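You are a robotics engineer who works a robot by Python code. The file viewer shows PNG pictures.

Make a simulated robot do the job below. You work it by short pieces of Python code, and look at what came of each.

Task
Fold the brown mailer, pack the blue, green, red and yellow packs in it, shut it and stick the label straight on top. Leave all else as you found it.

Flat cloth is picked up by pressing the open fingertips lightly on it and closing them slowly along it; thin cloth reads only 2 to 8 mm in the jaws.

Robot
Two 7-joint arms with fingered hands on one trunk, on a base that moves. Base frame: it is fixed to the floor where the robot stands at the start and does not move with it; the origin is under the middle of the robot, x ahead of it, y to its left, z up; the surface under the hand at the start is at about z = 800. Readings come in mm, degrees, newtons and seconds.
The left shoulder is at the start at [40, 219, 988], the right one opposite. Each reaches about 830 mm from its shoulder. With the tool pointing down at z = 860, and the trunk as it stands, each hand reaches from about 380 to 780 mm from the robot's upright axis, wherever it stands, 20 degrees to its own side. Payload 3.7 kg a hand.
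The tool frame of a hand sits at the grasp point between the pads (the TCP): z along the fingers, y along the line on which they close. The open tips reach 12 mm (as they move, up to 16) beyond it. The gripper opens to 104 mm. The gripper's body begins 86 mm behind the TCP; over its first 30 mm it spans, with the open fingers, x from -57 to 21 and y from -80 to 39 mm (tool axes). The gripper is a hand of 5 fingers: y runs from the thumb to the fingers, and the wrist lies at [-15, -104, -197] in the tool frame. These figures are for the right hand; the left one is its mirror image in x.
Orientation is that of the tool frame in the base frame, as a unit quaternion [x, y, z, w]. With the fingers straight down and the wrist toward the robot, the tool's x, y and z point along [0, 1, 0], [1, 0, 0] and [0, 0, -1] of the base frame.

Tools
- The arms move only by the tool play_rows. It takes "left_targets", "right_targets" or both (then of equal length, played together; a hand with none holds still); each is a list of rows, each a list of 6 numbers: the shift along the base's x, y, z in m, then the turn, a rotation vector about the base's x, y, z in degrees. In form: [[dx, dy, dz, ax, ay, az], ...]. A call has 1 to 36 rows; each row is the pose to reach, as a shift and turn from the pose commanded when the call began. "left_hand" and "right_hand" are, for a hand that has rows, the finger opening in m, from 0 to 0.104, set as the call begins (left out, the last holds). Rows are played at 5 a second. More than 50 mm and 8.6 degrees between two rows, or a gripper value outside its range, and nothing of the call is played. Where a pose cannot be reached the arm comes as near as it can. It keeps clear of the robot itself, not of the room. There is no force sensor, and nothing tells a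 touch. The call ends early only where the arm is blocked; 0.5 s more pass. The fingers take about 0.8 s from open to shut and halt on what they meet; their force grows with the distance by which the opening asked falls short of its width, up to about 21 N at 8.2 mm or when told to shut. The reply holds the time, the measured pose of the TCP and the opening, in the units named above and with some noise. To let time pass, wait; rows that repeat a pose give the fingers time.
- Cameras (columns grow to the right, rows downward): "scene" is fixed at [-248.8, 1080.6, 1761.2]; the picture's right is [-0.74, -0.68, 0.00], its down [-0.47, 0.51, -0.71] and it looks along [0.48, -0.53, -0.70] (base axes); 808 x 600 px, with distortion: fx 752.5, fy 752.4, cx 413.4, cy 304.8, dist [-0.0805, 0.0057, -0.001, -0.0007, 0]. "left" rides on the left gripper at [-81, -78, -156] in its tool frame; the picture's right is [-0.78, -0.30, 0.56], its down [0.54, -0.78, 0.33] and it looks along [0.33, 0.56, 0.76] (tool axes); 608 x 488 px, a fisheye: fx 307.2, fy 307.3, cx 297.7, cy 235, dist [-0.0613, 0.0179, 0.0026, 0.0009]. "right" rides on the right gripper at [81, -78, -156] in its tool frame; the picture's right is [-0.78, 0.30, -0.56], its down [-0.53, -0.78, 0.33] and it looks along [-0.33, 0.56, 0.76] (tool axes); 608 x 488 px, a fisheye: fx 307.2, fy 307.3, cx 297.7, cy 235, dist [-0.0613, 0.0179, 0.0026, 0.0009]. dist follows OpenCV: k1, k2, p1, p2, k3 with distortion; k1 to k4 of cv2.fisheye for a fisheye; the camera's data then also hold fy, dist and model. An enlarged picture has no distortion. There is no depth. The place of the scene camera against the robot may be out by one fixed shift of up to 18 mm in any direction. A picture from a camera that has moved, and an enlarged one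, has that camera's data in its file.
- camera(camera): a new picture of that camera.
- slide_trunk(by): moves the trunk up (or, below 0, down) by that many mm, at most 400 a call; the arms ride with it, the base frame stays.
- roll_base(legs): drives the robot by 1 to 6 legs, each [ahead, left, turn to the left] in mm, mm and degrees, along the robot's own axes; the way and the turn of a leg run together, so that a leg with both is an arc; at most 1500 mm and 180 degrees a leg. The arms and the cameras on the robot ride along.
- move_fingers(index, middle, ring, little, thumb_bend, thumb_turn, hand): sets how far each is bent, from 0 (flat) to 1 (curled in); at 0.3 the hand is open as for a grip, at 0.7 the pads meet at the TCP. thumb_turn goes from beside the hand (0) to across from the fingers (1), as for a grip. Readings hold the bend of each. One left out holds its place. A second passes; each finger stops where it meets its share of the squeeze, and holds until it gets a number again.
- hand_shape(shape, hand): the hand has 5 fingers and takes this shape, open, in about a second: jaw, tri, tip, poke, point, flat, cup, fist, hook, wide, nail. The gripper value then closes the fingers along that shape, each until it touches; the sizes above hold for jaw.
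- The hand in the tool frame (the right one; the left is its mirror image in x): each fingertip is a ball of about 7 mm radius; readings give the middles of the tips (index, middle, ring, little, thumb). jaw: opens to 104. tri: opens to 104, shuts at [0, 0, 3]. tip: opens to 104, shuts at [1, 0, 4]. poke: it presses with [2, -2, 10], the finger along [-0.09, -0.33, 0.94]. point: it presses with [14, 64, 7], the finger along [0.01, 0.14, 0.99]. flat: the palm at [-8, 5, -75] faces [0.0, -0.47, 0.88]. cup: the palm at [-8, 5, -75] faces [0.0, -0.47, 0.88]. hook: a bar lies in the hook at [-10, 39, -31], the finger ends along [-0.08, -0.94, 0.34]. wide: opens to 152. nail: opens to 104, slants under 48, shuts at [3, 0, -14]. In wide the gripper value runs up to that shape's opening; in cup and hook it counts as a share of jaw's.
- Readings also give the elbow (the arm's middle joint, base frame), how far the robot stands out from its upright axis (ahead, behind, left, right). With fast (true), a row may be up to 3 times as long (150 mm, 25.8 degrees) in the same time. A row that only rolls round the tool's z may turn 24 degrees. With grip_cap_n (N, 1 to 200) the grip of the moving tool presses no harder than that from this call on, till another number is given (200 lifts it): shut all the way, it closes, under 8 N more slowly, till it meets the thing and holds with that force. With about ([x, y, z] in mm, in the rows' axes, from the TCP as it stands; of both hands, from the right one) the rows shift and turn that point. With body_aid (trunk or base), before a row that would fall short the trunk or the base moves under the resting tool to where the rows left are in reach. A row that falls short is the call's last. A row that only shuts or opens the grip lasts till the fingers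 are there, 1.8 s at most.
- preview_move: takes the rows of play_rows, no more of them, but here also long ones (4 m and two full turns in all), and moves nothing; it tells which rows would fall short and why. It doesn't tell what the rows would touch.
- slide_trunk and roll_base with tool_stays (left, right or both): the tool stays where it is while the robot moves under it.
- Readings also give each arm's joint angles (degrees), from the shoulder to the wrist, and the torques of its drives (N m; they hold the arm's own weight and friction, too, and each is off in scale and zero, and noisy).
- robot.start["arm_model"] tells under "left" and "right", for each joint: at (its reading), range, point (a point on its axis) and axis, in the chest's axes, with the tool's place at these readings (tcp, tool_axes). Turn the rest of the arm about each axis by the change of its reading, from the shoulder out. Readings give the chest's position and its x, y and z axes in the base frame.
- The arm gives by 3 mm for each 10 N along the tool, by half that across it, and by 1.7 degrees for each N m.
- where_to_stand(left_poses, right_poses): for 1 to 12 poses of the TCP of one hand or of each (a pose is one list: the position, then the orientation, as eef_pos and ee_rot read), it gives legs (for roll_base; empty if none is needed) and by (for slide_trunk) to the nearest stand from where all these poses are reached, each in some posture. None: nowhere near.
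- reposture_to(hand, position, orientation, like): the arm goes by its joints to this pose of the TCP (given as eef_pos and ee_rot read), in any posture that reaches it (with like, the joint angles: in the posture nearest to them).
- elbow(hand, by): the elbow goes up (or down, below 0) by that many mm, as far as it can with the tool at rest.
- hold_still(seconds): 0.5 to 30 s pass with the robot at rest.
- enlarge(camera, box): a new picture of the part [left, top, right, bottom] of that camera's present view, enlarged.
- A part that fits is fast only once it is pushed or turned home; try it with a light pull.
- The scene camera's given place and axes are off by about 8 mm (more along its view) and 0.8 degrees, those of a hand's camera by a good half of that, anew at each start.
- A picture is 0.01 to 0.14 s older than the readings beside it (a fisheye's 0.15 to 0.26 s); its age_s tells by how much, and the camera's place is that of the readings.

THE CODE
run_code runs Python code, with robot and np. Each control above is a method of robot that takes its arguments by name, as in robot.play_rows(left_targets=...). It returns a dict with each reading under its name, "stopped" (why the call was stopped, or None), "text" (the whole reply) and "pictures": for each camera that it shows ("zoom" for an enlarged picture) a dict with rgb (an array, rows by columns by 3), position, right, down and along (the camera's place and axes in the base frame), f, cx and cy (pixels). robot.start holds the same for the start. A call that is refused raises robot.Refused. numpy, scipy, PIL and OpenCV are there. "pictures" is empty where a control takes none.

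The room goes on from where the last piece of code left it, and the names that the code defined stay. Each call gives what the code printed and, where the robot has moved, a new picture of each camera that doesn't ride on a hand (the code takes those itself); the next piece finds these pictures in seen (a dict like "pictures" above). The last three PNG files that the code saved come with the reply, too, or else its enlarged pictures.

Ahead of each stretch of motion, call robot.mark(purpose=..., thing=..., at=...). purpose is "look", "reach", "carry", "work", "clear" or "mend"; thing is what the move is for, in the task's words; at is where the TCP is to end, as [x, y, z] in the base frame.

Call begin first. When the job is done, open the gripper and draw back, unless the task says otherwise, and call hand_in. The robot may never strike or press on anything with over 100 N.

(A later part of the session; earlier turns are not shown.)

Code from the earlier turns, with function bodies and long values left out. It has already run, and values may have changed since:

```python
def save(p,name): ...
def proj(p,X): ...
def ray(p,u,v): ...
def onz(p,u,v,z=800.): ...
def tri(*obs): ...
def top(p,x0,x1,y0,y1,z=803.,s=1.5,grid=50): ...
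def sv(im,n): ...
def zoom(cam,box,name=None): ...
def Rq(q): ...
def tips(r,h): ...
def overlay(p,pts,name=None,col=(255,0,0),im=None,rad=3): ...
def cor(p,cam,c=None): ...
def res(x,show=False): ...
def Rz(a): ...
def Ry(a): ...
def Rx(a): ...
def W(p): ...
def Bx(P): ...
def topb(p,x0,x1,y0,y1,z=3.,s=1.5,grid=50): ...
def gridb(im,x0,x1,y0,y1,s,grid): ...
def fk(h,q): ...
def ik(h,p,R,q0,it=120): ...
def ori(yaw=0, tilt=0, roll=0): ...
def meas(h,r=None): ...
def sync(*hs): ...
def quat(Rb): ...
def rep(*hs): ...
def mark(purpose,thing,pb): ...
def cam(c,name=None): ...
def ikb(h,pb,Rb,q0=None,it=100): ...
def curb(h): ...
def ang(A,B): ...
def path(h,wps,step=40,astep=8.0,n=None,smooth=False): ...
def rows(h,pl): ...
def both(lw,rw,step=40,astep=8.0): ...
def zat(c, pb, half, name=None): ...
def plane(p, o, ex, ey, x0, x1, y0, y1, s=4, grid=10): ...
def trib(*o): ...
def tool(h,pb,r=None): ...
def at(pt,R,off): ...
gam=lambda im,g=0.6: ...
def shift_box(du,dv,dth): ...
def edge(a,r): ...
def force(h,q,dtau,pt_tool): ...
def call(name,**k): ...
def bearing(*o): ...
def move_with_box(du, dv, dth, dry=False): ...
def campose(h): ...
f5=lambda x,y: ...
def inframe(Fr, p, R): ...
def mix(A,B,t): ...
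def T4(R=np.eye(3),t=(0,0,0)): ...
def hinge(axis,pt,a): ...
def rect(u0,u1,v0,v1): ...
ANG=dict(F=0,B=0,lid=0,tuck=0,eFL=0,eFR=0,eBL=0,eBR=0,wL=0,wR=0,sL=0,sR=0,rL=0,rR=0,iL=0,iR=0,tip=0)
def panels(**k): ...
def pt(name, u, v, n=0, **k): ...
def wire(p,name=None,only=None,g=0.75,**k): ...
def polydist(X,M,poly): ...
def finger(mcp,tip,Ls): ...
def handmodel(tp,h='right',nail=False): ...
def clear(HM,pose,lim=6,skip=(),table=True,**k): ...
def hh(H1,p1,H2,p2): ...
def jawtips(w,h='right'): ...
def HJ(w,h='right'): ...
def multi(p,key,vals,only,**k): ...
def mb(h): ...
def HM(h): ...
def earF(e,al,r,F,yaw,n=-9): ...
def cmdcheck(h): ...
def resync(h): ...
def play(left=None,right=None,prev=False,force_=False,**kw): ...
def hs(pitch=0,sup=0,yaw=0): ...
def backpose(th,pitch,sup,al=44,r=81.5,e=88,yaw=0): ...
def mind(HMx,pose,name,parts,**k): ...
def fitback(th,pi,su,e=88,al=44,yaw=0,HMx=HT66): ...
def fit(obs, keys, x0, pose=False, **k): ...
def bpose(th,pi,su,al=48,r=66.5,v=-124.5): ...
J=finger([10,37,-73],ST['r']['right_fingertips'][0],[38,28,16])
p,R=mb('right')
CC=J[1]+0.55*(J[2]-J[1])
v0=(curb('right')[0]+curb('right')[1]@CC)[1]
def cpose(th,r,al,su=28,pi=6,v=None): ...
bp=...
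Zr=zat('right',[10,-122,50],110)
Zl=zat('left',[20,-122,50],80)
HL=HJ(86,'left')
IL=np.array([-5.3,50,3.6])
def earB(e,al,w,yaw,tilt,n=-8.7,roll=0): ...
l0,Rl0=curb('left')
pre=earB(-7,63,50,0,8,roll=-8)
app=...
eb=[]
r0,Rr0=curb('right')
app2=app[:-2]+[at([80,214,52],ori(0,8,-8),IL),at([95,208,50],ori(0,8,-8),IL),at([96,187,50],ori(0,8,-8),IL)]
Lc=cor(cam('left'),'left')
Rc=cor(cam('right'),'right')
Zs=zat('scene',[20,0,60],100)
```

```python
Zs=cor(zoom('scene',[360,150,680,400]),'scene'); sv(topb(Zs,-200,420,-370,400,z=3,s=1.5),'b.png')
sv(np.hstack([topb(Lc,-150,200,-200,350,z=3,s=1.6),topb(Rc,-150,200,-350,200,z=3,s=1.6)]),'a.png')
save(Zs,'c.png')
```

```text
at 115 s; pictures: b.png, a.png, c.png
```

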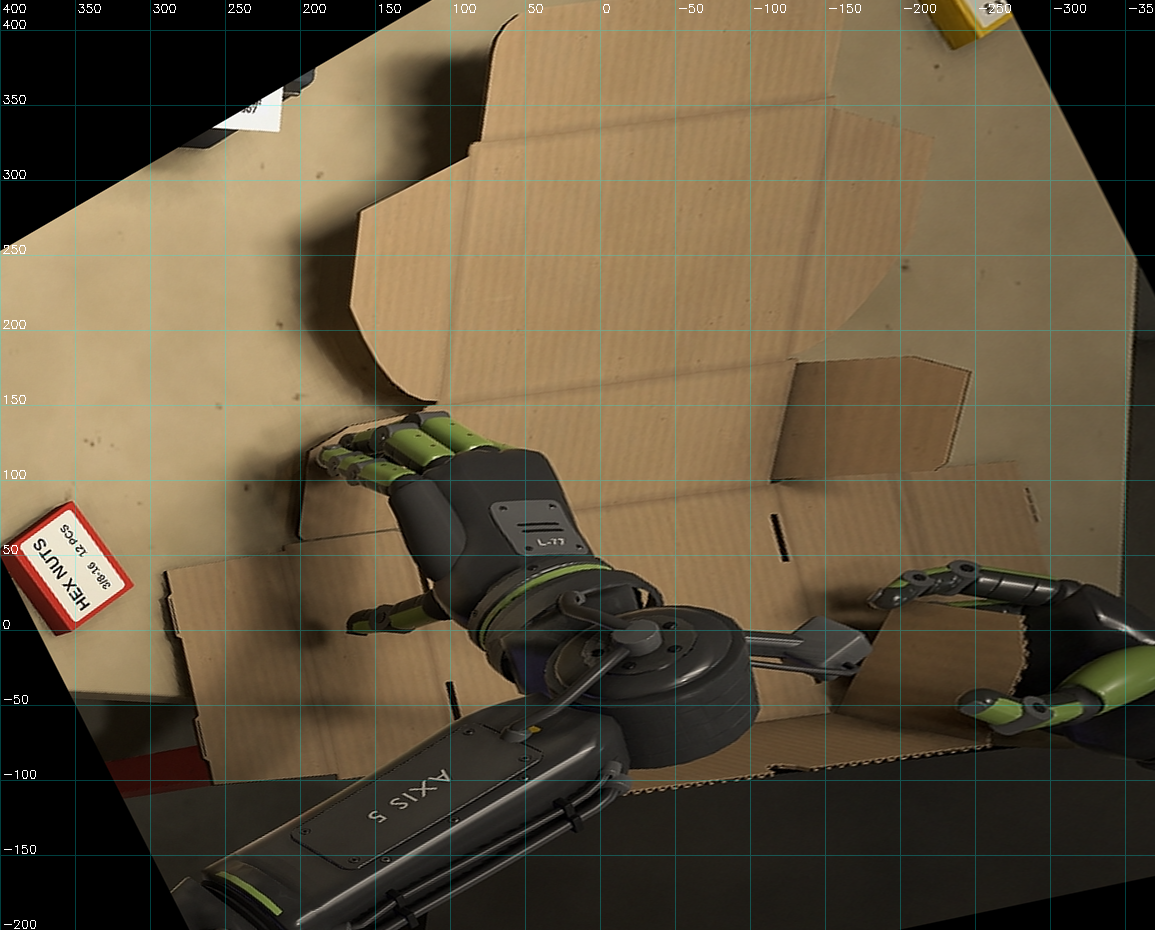

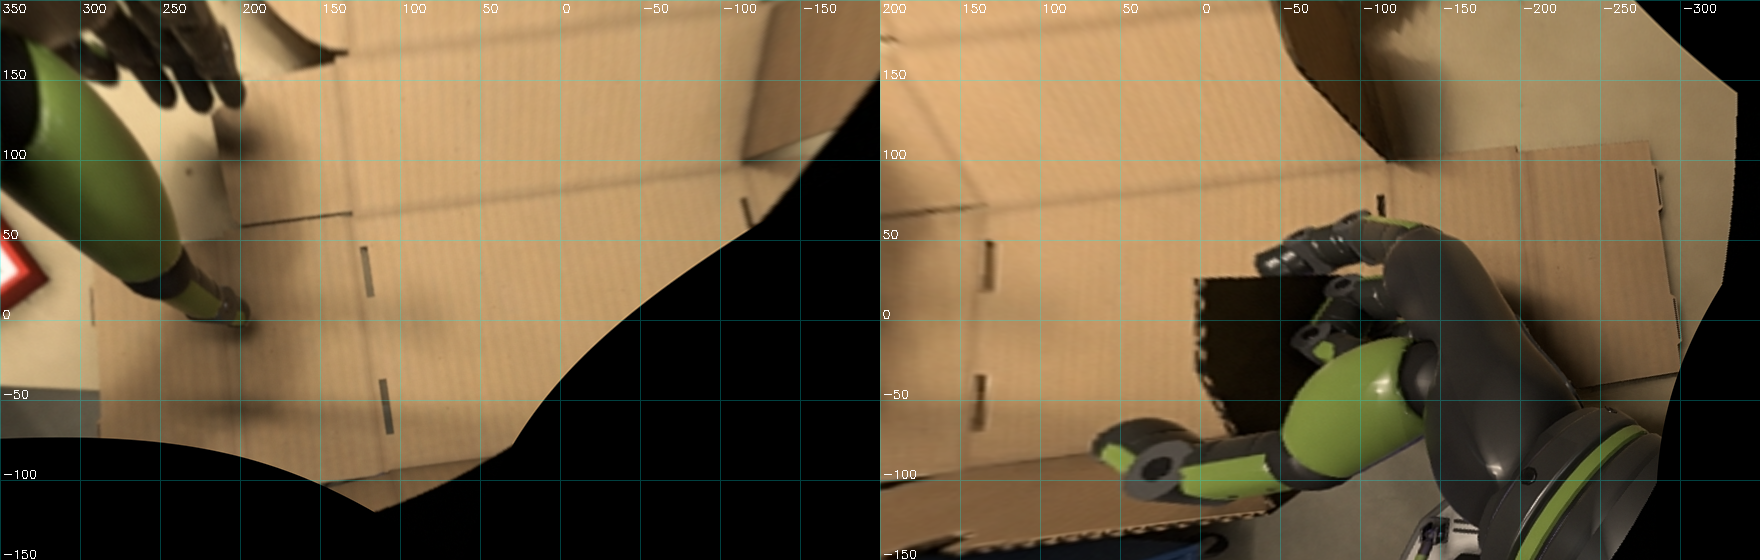

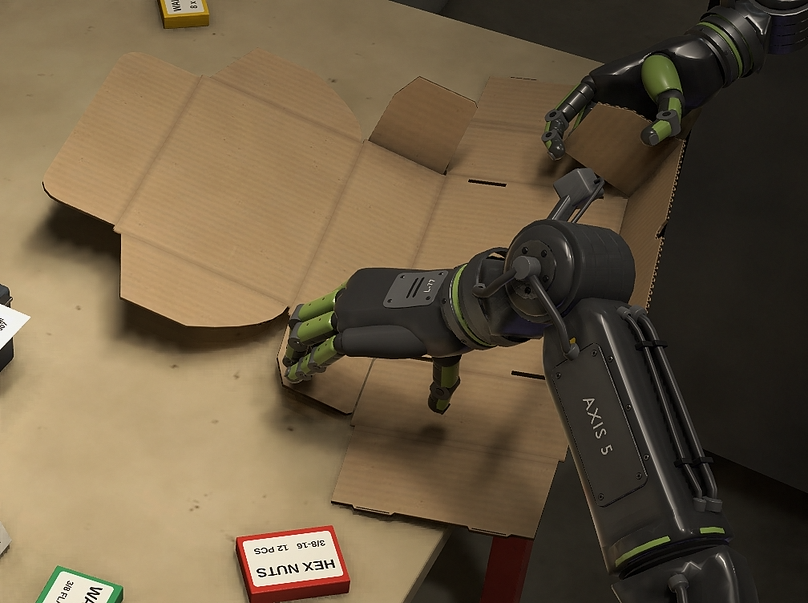

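```python
shift_box(4,-4.5,7.6)
obs=[(Zs,'eBR',152,-172,402,90),(Zs,'eBR',140,-197.5,420,76),(Zs,'eBR',84,-197,475,100),(Zs,'eBR',155,-122.5,369,140),(Zs,'lid',311,114,117,231),(Zs,'lid',311,-114,202,75),(Zs,'eBL',140,197.5,285,385),(Zs,'eBL',84,197,348,414),(Zs,'lid',159,114,288,307),(Zs,'eFR',-155,-122.5,684,143),(Zs,'eFR',-84,-197,567,151),(Zs,'iL',74,285.5,332,501),(Zs,'iL',-74,285.5,535,537),(Zs,'iR',74,-285.5,489,77)]
x=fit(obs,['B','lid','eBR','eBL','F','eFR'],[15,-10,80,0,57,90],pose=True)
ANG.update(dict(zip(['B','lid','eBR','eBL','F','eFR'],x[:6])))
sv(np.hstack([wire(Lc),wire(Rc)]),'a.png'); wire(Zs,'b.png')
print(clear(HM('right'),mb('right'),lim=8),clear(HM('left'),mb('left'),lim=8))
```

```text
{'c': array([277.70138275,  38.32625365, 800.        ]), 'th': np.float64(23.240429002773247)}
{'B': np.float64(15.9), 'lid': np.float64(-1.7), 'eBR': np.float64(74.8), 'eBL': np.float64(0.1), 'F': np.float64(64.1), 'eFR': np.float64(73.1), 'du': np.float64(-1.3), 'dv': np.float64(-0.3), 'dth': np.float64(-0.1)} [-6.8  2.4 -0.7 -2.8  3.   0.1 -0.6 -0.4 -0.8 -0.8  1.6  0.9 -1.3 -0.4
  1.8  0.6  2.1 -1.2 -0.8 11.8 -0.3 -0.3  0.4 -0.2  0.1 11.1  0.4 -0.8
 -0.1 -0.  -0. ]
['eFR-mid1 -10', 'eFR-mid2 -7', 'eFR-mid3 -6', 'eFR-ring1 -7', 'eFR-ring2 -6', 'eFR-ring3 -1', 'eFR-lit1 7', 'eFR-lit2 8'] []
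at 115 s; pictures: a.png, b.png
```

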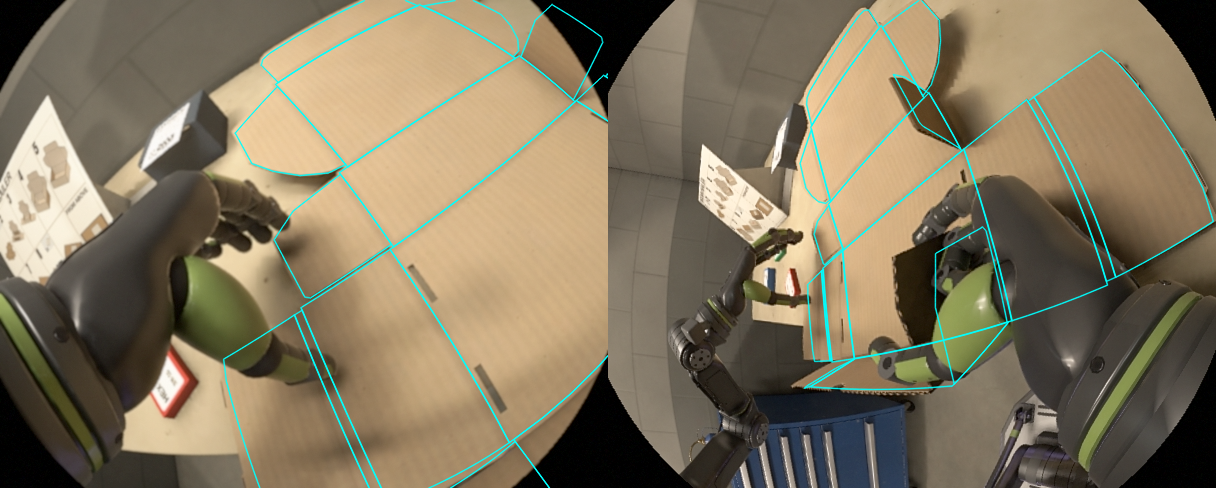

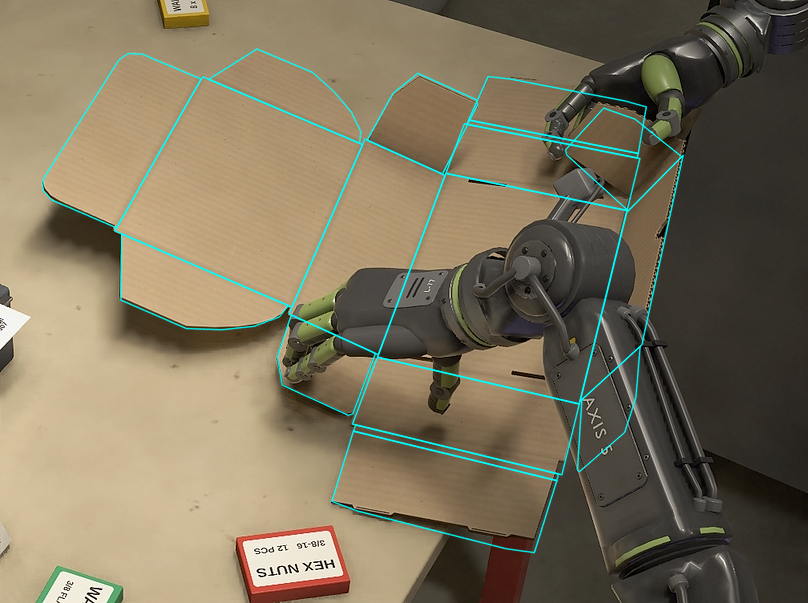

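```python
_src=panels
ANG['rock']=0
def panels(**k):
    a={**ANG,**k}; P=_src(**{q:w for q,w in a.items()}); G=hinge([0,1,0],[79.5,0,0],a['rock'])
    return {n:(G@M,poly) for n,(M,poly) in P.items()}
obs2=obs[1:]+[(Zs,'floor',-79.5,-123,628,193),(Zs,'floor',42,-119.5,487,183),(Lc,'floor',42,119.5,423,283),(Lc,'floor',-42,119.5,490,389),(Lc,'floor',81,123,390,246)]
K=['B','lid','eBR','eBL','F','eFR','rock']
x=fit(obs2,K,[20,-2,80,0,60,90,4],pose=True)
ANG.update(dict(zip(K,x[:7]))); shift_box(*x[-3:])
sv(np.hstack([wire(Lc),wire(Rc)]),'a.png'); wire(Zs,'b.png')
print(clear(HM('right'),mb('right'),lim=8),clear(HM('left'),mb('left'),lim=8))
```

```text
{'B': np.float64(22.6), 'lid': np.float64(-1.1), 'eBR': np.float64(75.3), 'eBL': np.float64(1.5), 'F': np.float64(53.7), 'eFR': np.float64(98.5), 'rock': np.float64(6.7), 'du': np.float64(-0.9), 'dv': np.float64(1.5), 'dth': np.float64(-0.1)} [-1.7 -1.7  2.   1.2 -1.5  0.5 -1.7 -0.8  1.   0.7 -1.8 -0.5  1.4  0.5
  1.1 -0.2  5.5 -0.3 -3.6 -0.1 -0.6  0.4  0.8 -0.1 -0.4 -0.4  1.6  2.5
  0.1 -0.4 -0.9 -0.7  0.3 -0.8  0.2  0.8 -0.1  0.1 -0. ]
{'c': array([276.29280329,  39.30621095, 800.        ]), 'th': np.float64(23.133761269688055)}
['eFR-idx2 7', 'eFR-idx3 -4', 'eFR-th2 -1', 'eFR-th3 -2', 'sR-lit1 4', 'sR-palm 3', 'rR-palm 8'] []
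at 115 s; pictures: a.png, b.png
```

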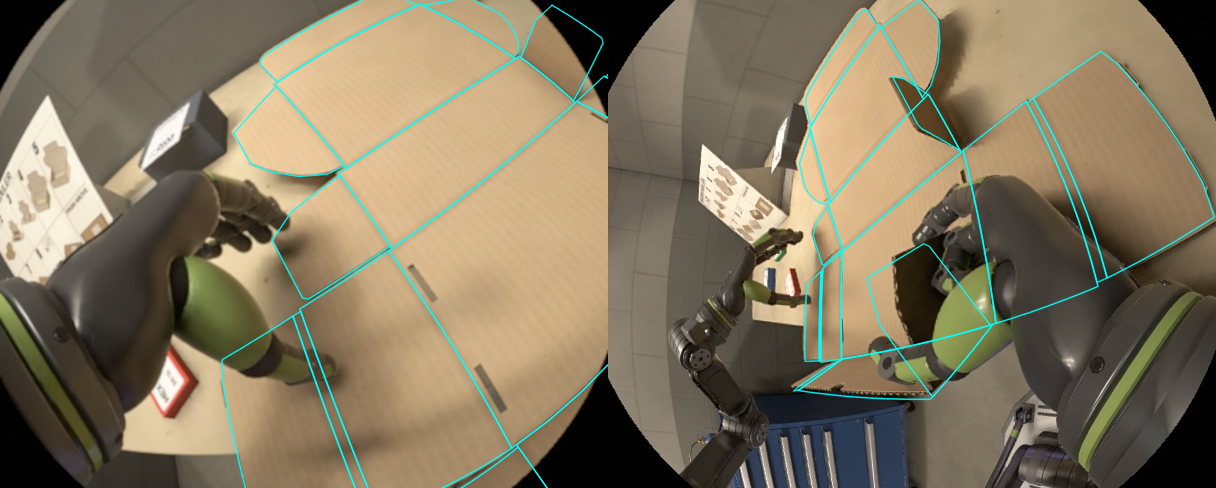

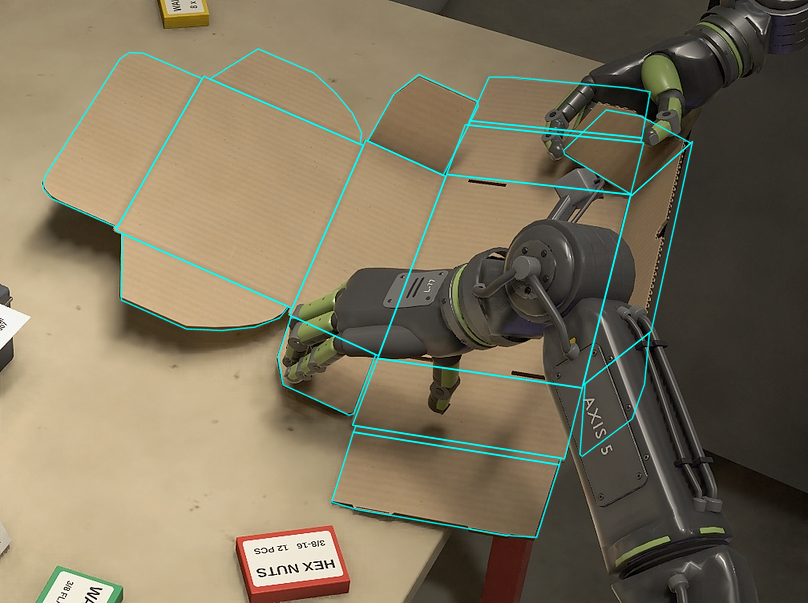

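```python
Rh=ori(-70); l0,Rl0=curb('left')
lp=path('left',[(l0+[-8,-10,22],Rl0),([5,90,72],ori(-45,2)),([-10,27,45],Rh),([-10,25,28],Rh)],step=35,smooth=True)+[([-10,25,w],Rh) for w in (21,15,9,5)]
for ps in lp[:-4]:
    c=clear(HL,ps,lim=6,table=False)
    if c: print(ps[0].round(),c)
print(min([hh(HL,ps,HM('right'),mb('right')) for ps in lp],key=lambda s:float(s.split()[1])))
mark('mend','brown mailer',lp[-1][0])
play(left=lp)
ANG.update(rock=0,eFR=85)
HR=HM('right')
def tpose(th,r,al,su,pi,v=-131):
    c=pt('eBR',79.5+r,-122.5-al,0,B=th,eBR=90); c[1]=v
    return at(c,hs(pi,su),CC)
r0,Rr0=curb('right')
rp=path('right',[(r0+[3,-32,8],Rr0),tpose(45,95,36,34,9,v=-168),tpose(22,95,36,36,11,v=-160),tpose(22,92,36,36,11,v=-140)],step=32,smooth=True)
for ps in rp: print((ps[0]+ps[1]@CC).round(),clear(HR,ps,lim=6))
mark('mend','brown mailer back wall',rp[-1][0])
play(right=rp)
Lc=cor(cam('left'),'left'); Rc=cor(cam('right'),'right')
sv(np.hstack([wire(Lc),wire(Rc)]),'a.png'); Zs=zat('scene',[80,-60,40],80); wire(Zs,'b.png',g=0.6)
sv(np.hstack([topb(Lc,-150,200,-200,250,z=3,s=1.6),topb(Rc,-150,200,-350,100,z=3,s=1.6)]),'c.png')
```

```text
[-10.  25.  28.] ['floor-idx3 6', 'floor-th3 2']
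idx1-idx3 64
t 118.3 stopped None
left [-7.1 22.7 12.1]  err [ 2.9 -2.3  7.1] [-0.6 -0.7 -0.1] w 82.3 jaw bend [0.37, 0.38, 0.37, 0.38, 0.38, 0.98]
   tips [[4.9, -25.9, 8.5], [19.7, -19.6, 10.3], [35.8, -15.5, 12.7], [50.0, -9.5, 28.3], [-25.2, 71.1, 9.5]]
   q [44.3, 26.5, -51.5, 100.1, 53.8, -69.5, -4.5] tau [8.37, 2.18, 0.7, -0.14, -0.41, -0.87, -0.06] elbow [-161.  382.  133.]
[  -4. -163.   70.] []
[   7. -167.   76.] []
[  32. -169.   83.] []
[  66. -169.   89.] []
[ 100. -169.   93.] ['eBR-idx3 1']
[ 127. -168.   93.] ['eBR-idx3 -0']
[ 152. -162.   73.] ['eBR-idx3 4']
[ 151. -140.   69.] ['eBR-idx3 6', 'eBR-mid2 3', 'eBR-mid3 4']
t 120.5 stopped None
right [ 108.2 -117.4   90.5]  err [ 0.6  0.2 -1. ] [ 0.4 -0.1  0.3] w 65.6 nail bend [0.46, 0.93, 0.95, 0.96, 0.4, 1.0]
   tips [[140.3, -118.0, 67.2], [104.9, -166.6, 92.2], [93.7, -175.0, 83.5], [88.2, -184.5, 75.2], [75.6, -118.8, 115.1]]
   q [67.4, 26.4, -72.2, 42.0, 134.4, -60.2, 29.7] tau [18.05, 0.73, 3.88, 1.75, 0.84, -0.02, -0.1] elbow [-251. -306.  228.]
at 121 s; pictures: scene, a.png, b.png, c.png
```

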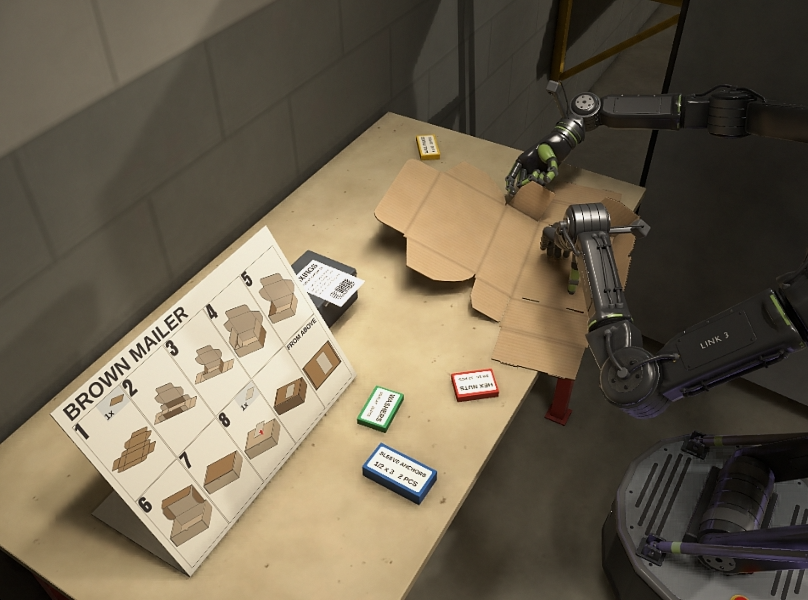

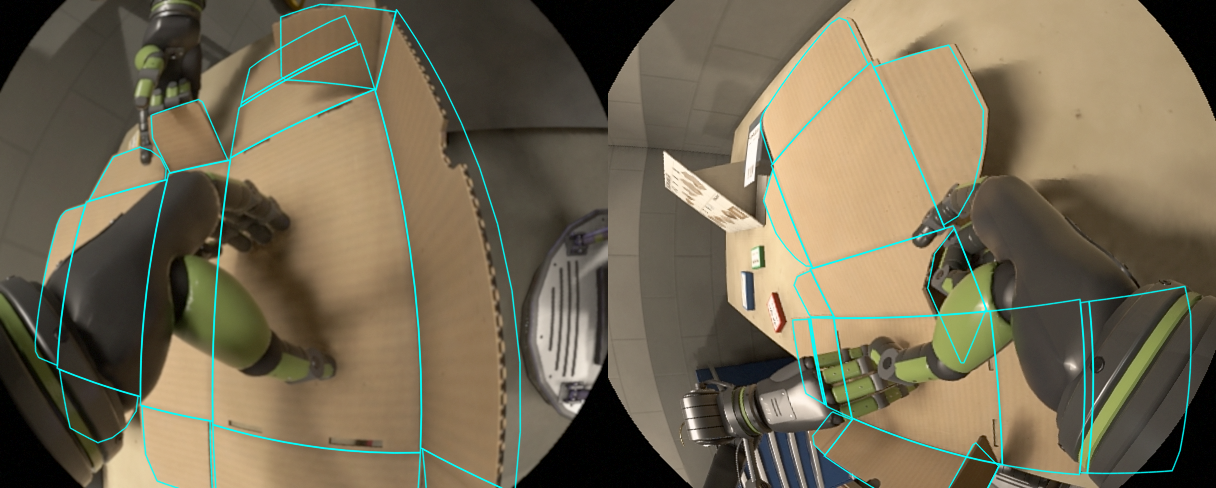

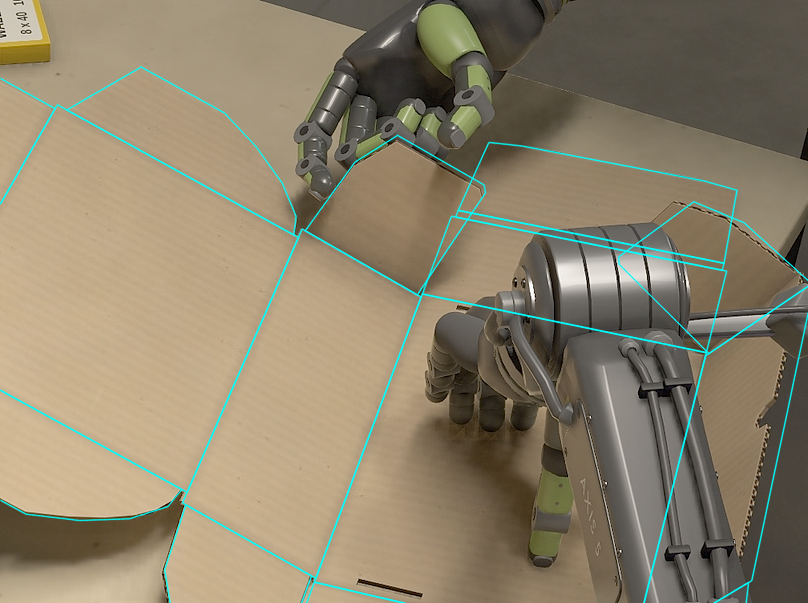

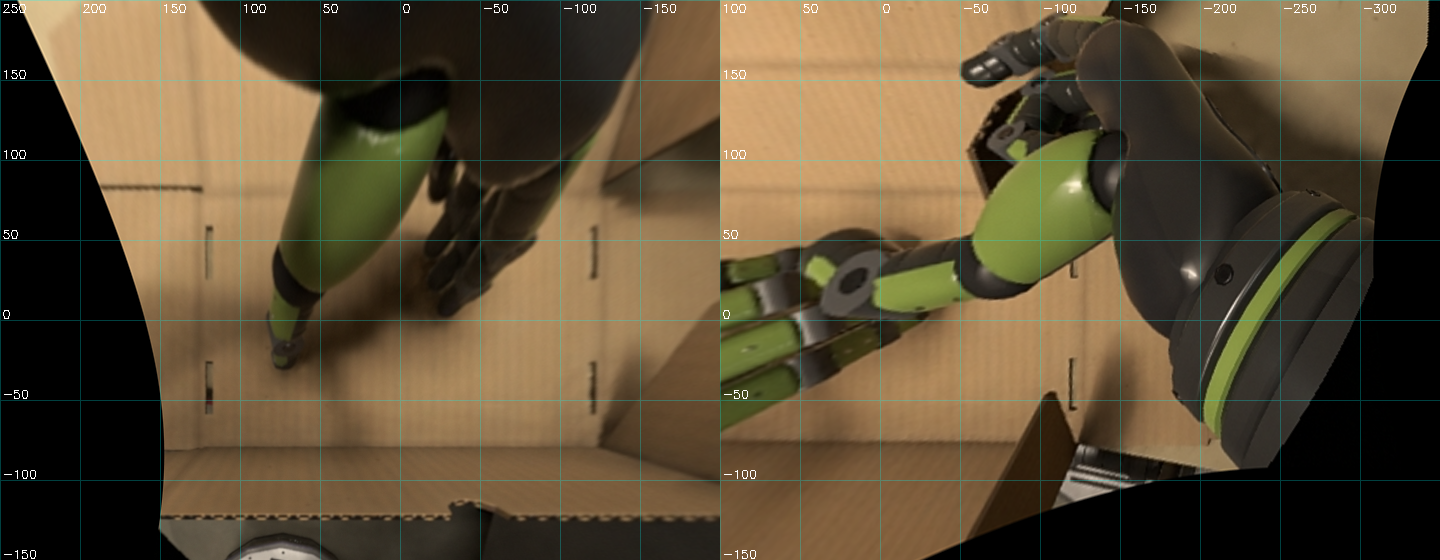

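```python
ANG.update(F=63,eFR=82,eBR=78,B=22.6)
def solve_seat(th,su,pi,al=35,v=-134):
    r=82; e=80
    for i in range(5):
        ps=tpose(th,r,al,su,pi,v)
        es=np.arange(100,60,-1.0); d=np.array([mind(HR,ps,'eBR',['mid1','mid2','mid3','ring1','ring2','lit1','lit2'],B=th,eBR=q) for q in es])
        e=es[np.argmax(d<1.0)]
        r-=mind(HR,tpose(th,r+5,al,su,pi,v),'eBR',['idx2','idx3'],B=th,eBR=e)-5
    return r,e
bp=[]
for th,su,pi in [(23,36,10),(30,35,9),(38,33,8),(46,31,7),(54,30,6),(62,29,5),(70,28,5),(78,28,4),(85,28,4),(90,28,4)]:
    r,e=solve_seat(th,su,pi); ps=tpose(th,r-min(4.5,1.5+(th-23)/10),35,su,pi,-134); bp.append(ps)
    print(th,round(r,1),e,(ps[0]+ps[1]@CC).round(),clear(HR,ps,B=th,eBR=e,lim=5))
mark('mend','brown mailer back wall',bp[-1][0])
play(right=[tpose(22,87,35,36,10,-135)]+bp[:6])
Zr=zat('right',[70,-122,60],90); Zl=zat('left',[70,-122,60],70)
sv(np.hstack([wire(Zr,B=62,eBR=80,only=['eBR','B','floor'],g=0.55),wire(Zl,B=62,eBR=80,only=['eBR','B','floor'],g=0.6)]),'a.png')
Zs=zat('scene',[70,-122,70],40); wire(Zs,'b.png',B=62,eBR=80,g=0.6,only=['eBR','B','floor'])
```

```text
23 84.0 78.0 [ 142. -134.   66.] ['eBR-idx2 -1', 'eBR-idx3 0', 'eBR-mid2 1', 'eBR-mid3 2']
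30 84.1 78.0 [ 133. -134.   73.] ['eBR-idx2 -2', 'eBR-idx3 -0', 'eBR-mid1 5', 'eBR-mid2 -0', 'eBR-mid3 1']
38 84.4 79.0 [ 122. -134.   79.] ['eBR-idx2 -3', 'eBR-idx3 -1', 'eBR-mid2 0', 'eBR-mid3 1']
46 84.5 79.0 [ 110. -134.   84.] ['eBR-idx2 -4', 'eBR-idx3 -1', 'eBR-mid1 5', 'eBR-mid2 0', 'eBR-mid3 1']
54 84.4 77.0 [  98. -134.   87.] ['eBR-idx2 -4', 'eBR-idx3 -1', 'eBR-mid1 2', 'eBR-mid2 -2', 'eBR-mid3 0', 'eBR-ring2 4']
62 84.4 75.0 [  86. -134.   88.] ['eBR-idx2 -4', 'eBR-idx3 0', 'eBR-mid1 -0', 'eBR-mid2 -2', 'eBR-mid3 3', 'eBR-ring1 2', 'eBR-ring2 1']
70 84.7 75.0 [  74. -134.   89.] ['eBR-idx2 -4', 'eBR-idx3 0', 'eBR-mid1 -0', 'eBR-mid2 0', 'eBR-ring1 1', 'eBR-ring2 1']
78 84.9 75.0 [  62. -134.   87.] ['eBR-idx2 -4', 'eBR-idx3 0', 'eBR-mid1 0', 'eBR-mid2 1', 'eBR-ring1 0', 'eBR-ring2 -0']
85 85.3 75.0 [  52. -134.   85.] ['eBR-idx2 -4', 'eBR-idx3 1', 'eBR-mid1 1', 'eBR-mid2 2', 'eBR-ring1 -1', 'eBR-ring2 0']
90 85.4 73.0 [  45. -134.   82.] ['eBR-idx2 -4', 'eBR-idx3 2', 'eBR-mid1 1', 'eBR-mid2 2', 'eBR-ring1 -2', 'eBR-ring2 -1']
t 122.4 stopped None
right [  39.3 -110.3  107.8]  err [-1.8  0.7  0.6] [ 0.2 -0.4  0.2] w 65.6 nail bend [0.46, 0.93, 0.95, 0.96, 0.4, 1.0]
   tips [[74.8, -109.8, 88.6], [33.4, -159.1, 104.7], [22.9, -166.1, 93.9], [18.0, -174.5, 84.3], [3.8, -111.6, 127.9]]
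   q [57.9, 43.9, -69.9, 75.2, 138.1, -42.2, 30.9] tau [13.36, 2.85, 3.93, 1.48, 0.36, -0.4, -0.09] elbow [-330. -374.  210.]
at 122 s; pictures: scene, a.png, b.png
```

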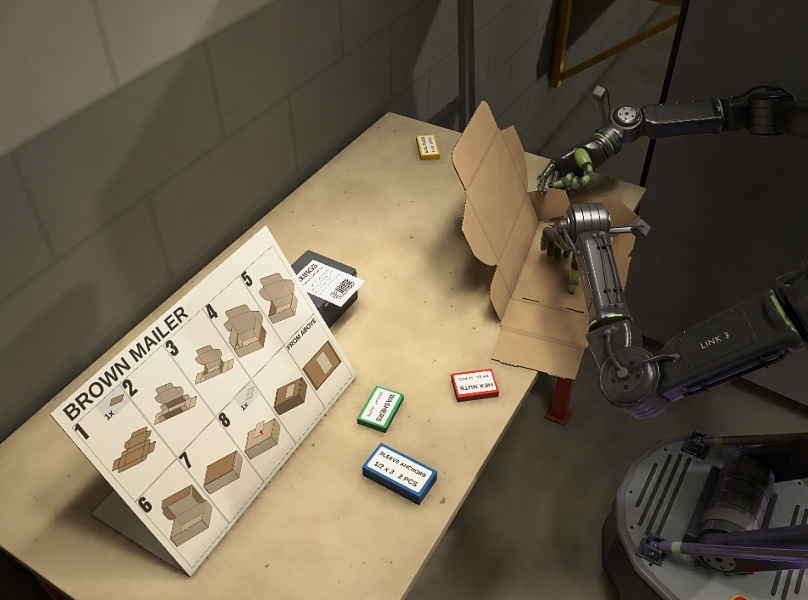

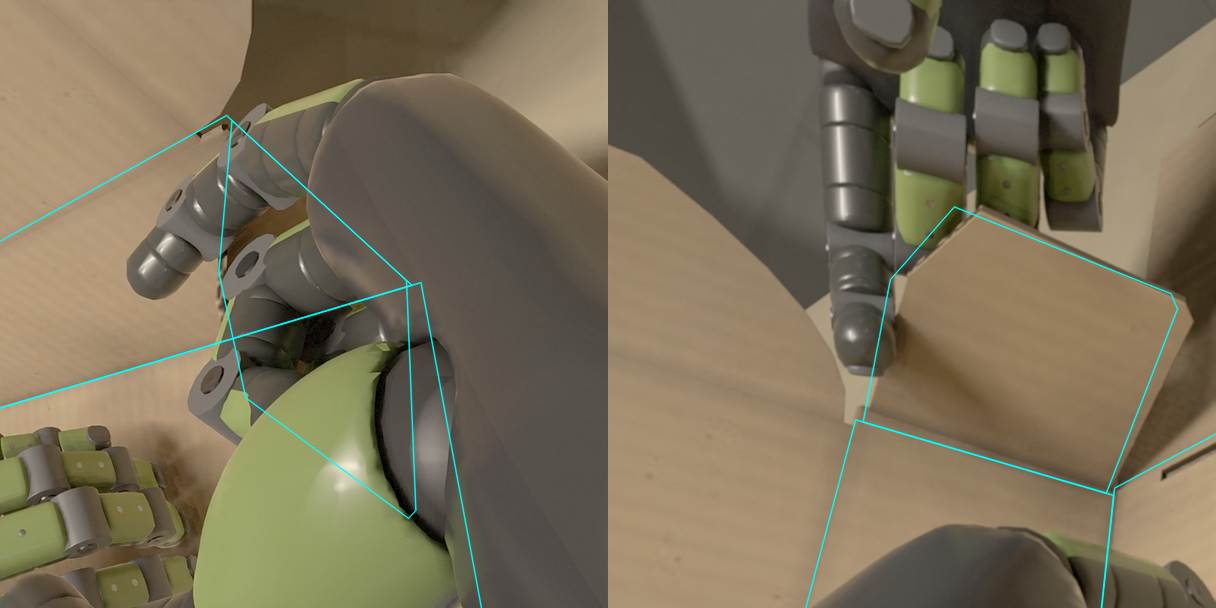

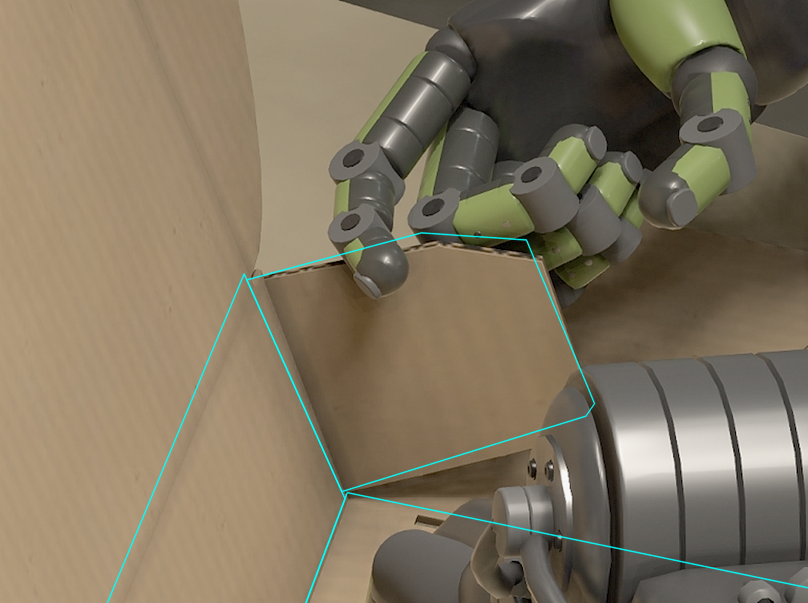

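```python
import inspect
rep()
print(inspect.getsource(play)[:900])
S=cam('scene','s.png')
Z=zat('scene',[50,0,30],130,'z.png')
L=cam('left','l.png')
R=cam('right','r.png')
im=np.hstack([gam(L['rgb'],0.75),gam(R['rgb'],0.75)]); sv(im,'lr.png')
```

```text
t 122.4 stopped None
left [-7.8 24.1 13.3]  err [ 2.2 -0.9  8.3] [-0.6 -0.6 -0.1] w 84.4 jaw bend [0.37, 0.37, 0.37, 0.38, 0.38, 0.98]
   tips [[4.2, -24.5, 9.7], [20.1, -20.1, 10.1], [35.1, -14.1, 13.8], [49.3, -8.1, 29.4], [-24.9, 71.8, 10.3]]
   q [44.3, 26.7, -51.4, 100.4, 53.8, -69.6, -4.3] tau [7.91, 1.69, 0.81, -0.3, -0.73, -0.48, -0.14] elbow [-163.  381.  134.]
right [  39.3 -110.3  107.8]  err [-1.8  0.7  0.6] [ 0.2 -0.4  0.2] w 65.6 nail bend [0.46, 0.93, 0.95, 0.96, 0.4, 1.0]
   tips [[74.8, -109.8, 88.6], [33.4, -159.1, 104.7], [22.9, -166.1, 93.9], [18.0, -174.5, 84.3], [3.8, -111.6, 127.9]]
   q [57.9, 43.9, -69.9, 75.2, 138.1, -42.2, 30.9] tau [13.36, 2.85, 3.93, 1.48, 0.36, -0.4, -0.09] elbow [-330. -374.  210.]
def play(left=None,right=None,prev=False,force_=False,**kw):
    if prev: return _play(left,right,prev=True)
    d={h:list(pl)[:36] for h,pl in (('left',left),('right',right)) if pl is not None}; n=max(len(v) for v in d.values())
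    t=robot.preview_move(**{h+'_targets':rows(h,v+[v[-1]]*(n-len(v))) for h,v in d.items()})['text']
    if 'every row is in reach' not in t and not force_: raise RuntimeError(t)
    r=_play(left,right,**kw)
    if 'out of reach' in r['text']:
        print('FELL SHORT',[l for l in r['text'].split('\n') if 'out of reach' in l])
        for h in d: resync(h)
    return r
at 122 s; pictures: l.png, r.png, lr.png
```

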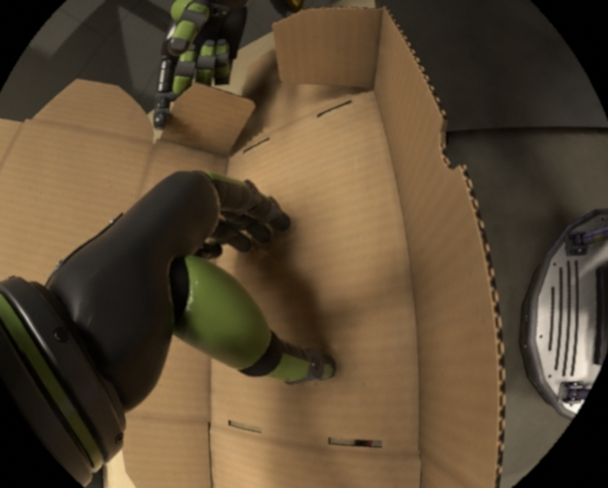

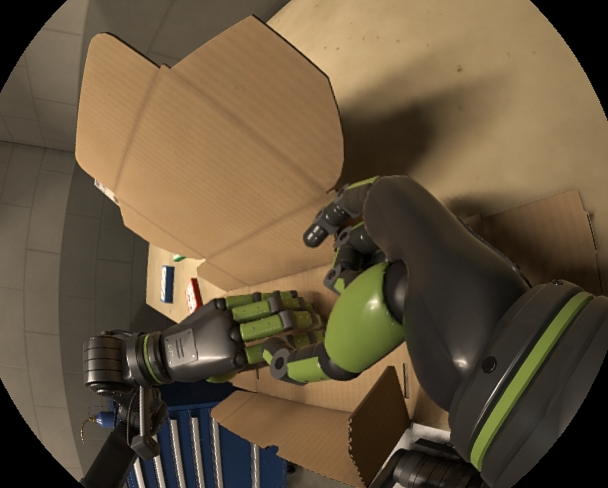

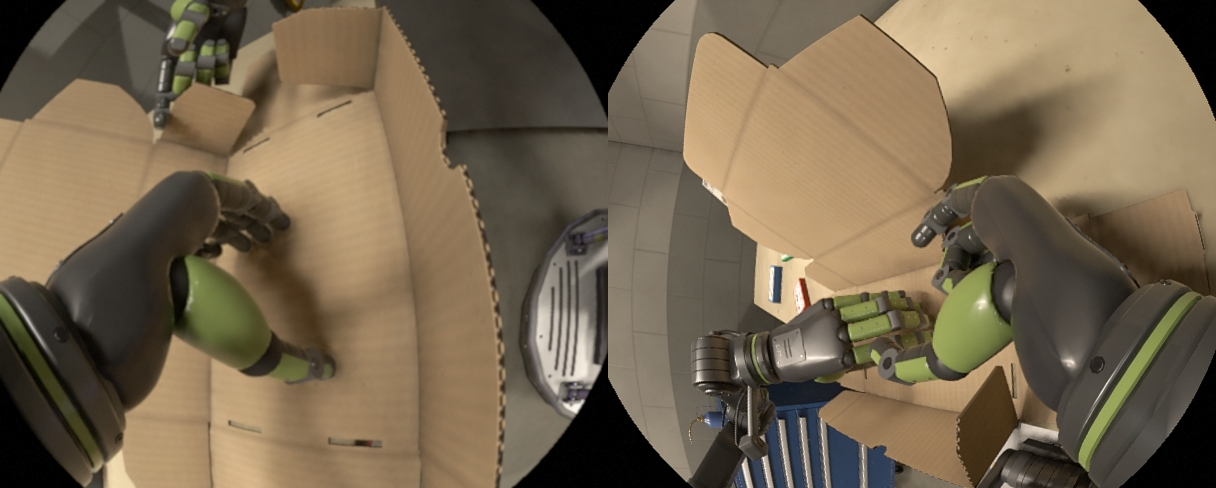

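View s.png

```text
The path s.png is not an absolute path, it should start with `/`. Maybe you meant /s.png?
```

```python
import os
print(os.getcwd())
S=cam('scene','s.png')
Z=zat('scene',[50,0,30],130,'z.png')
ZL_=zat('left',[70,-125,60],80,'zl.png')
```

```text
/workdir/runs/start0
at 122 s; pictures: s.png, z.png, zl.png
```

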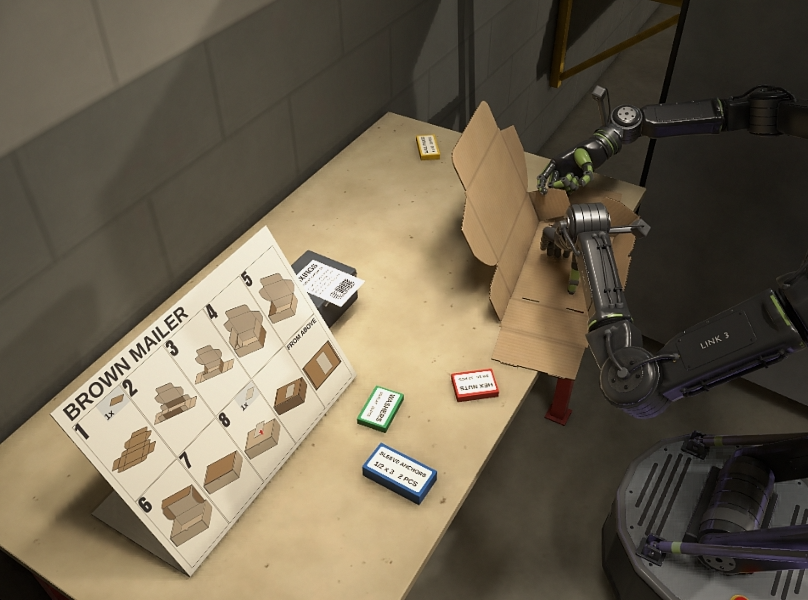

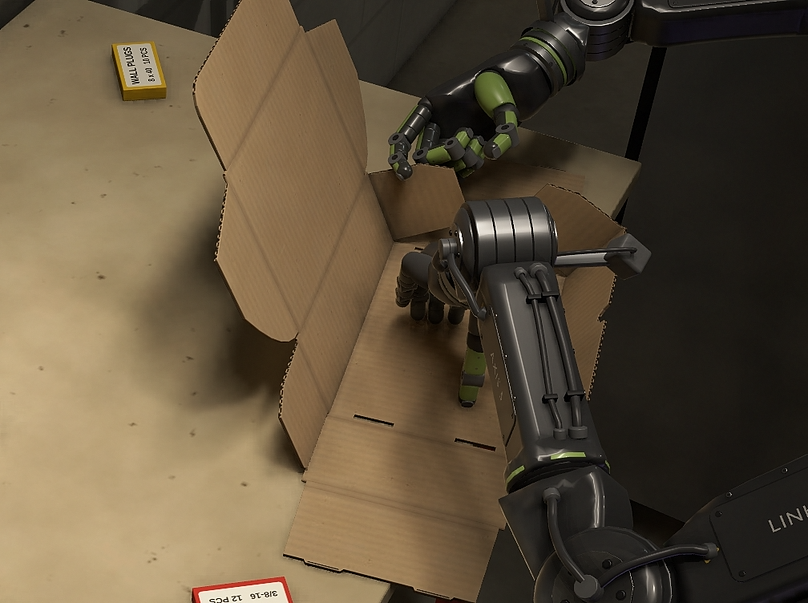

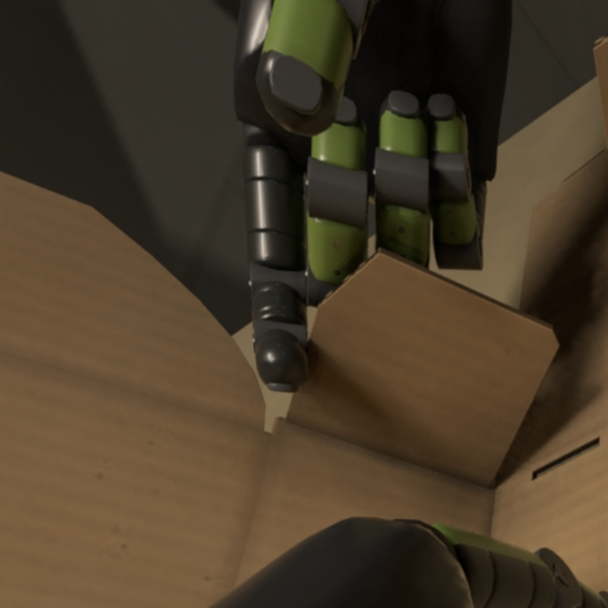

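```python
print(clear(HM('left'),mb('left'),lim=15,skip=('floor',),B=92,lid=0))
print(list(panels().keys()))
mark('work','brown mailer: back wall',bp[-1][0])
r=play(right=bp[6:])
Z=zat('scene',[50,0,30],130,'z.png')
ZL_=zat('left',[50,-125,60],80,'zl.png')
```

```text
['table-idx3 3']
['floor', 'F', 'B', 'lid', 'tuck', 'eFL', 'eBL', 'wL', 'sL', 'rL', 'iL', 'eFR', 'eBR', 'wR', 'sR', 'rR', 'iR']
t 123.8 stopped None
right [  -1.6 -110.7  103.1]  err [-1.   0.2  2.4] [ 0.1 -0.7  0.4] w 65.7 nail bend [0.47, 0.93, 0.95, 0.96, 0.4, 1.0]
   tips [[33.4, -110.8, 85.3], [-7.8, -159.4, 99.1], [-18.0, -166.2, 88.1], [-22.7, -174.4, 78.2], [-37.5, -112.0, 122.4]]
   q [53.2, 50.8, -69.4, 85.9, 140.2, -37.0, 28.5] tau [11.37, 4.06, 4.0, 1.02, 0.16, -0.3, 0.0] elbow [-370. -395.  210.]
at 124 s; pictures: scene, z.png, zl.png
```

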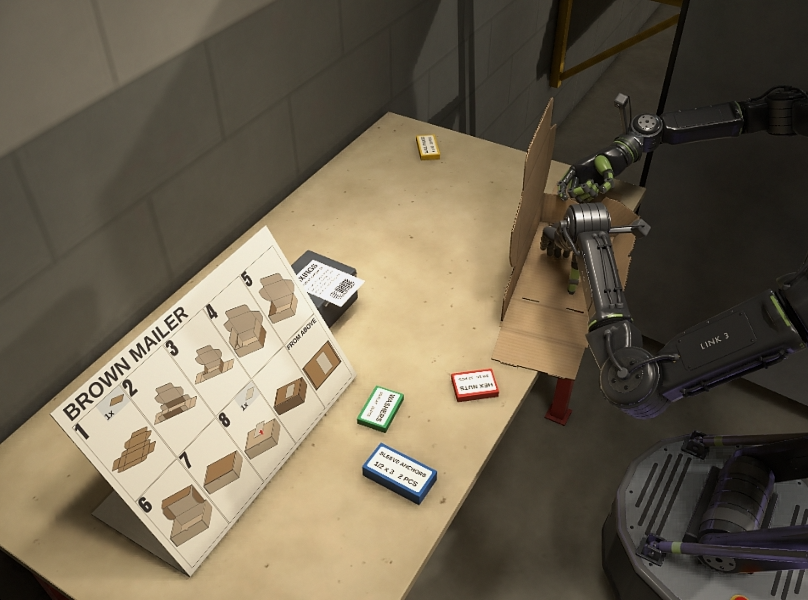

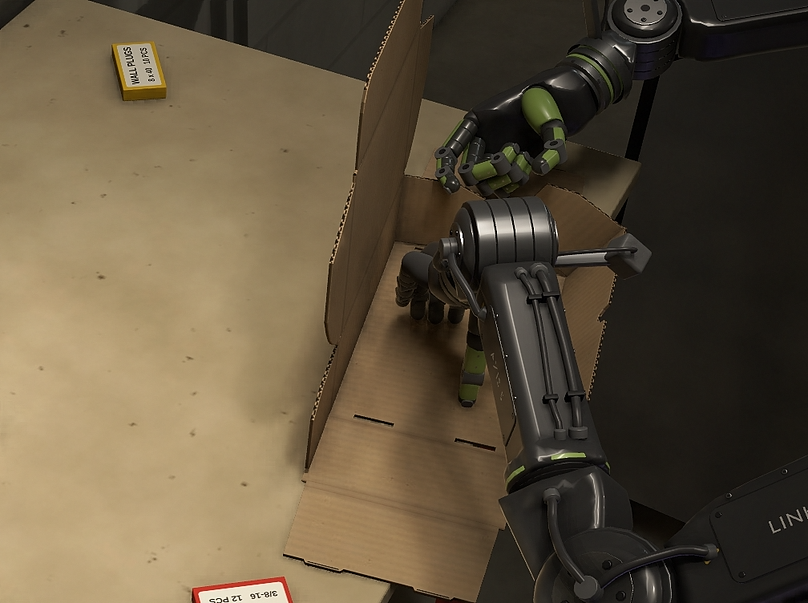

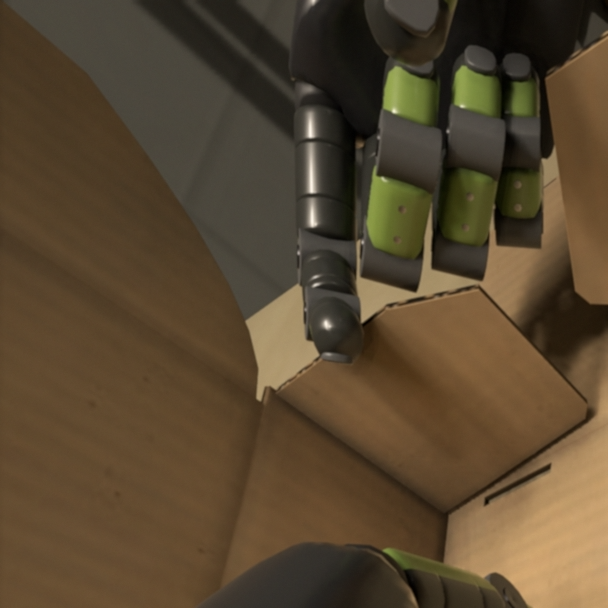

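```python
ANG.update(B=90,lid=0,eBR=80)
Lp=cor(cam('left'),'left'); Rp=cor(cam('right'),'right')
a=wire(Lp,only=['floor','F','B','eFR','eBR','lid','sR']); b=wire(Rp,only=['floor','F','B','eFR','eBR','lid','tuck','eFL','sR'])
sv(np.hstack([a,b]),'lr.png')
wire(Z,'z.png')
ZL2_=zat('left',[0,-125,40],130)
wire(ZL2_,'zl.png',only=['floor','F','B','eFR','eBR'])
```

```text
at 124 s; pictures: lr.png, z.png, zl.png
```

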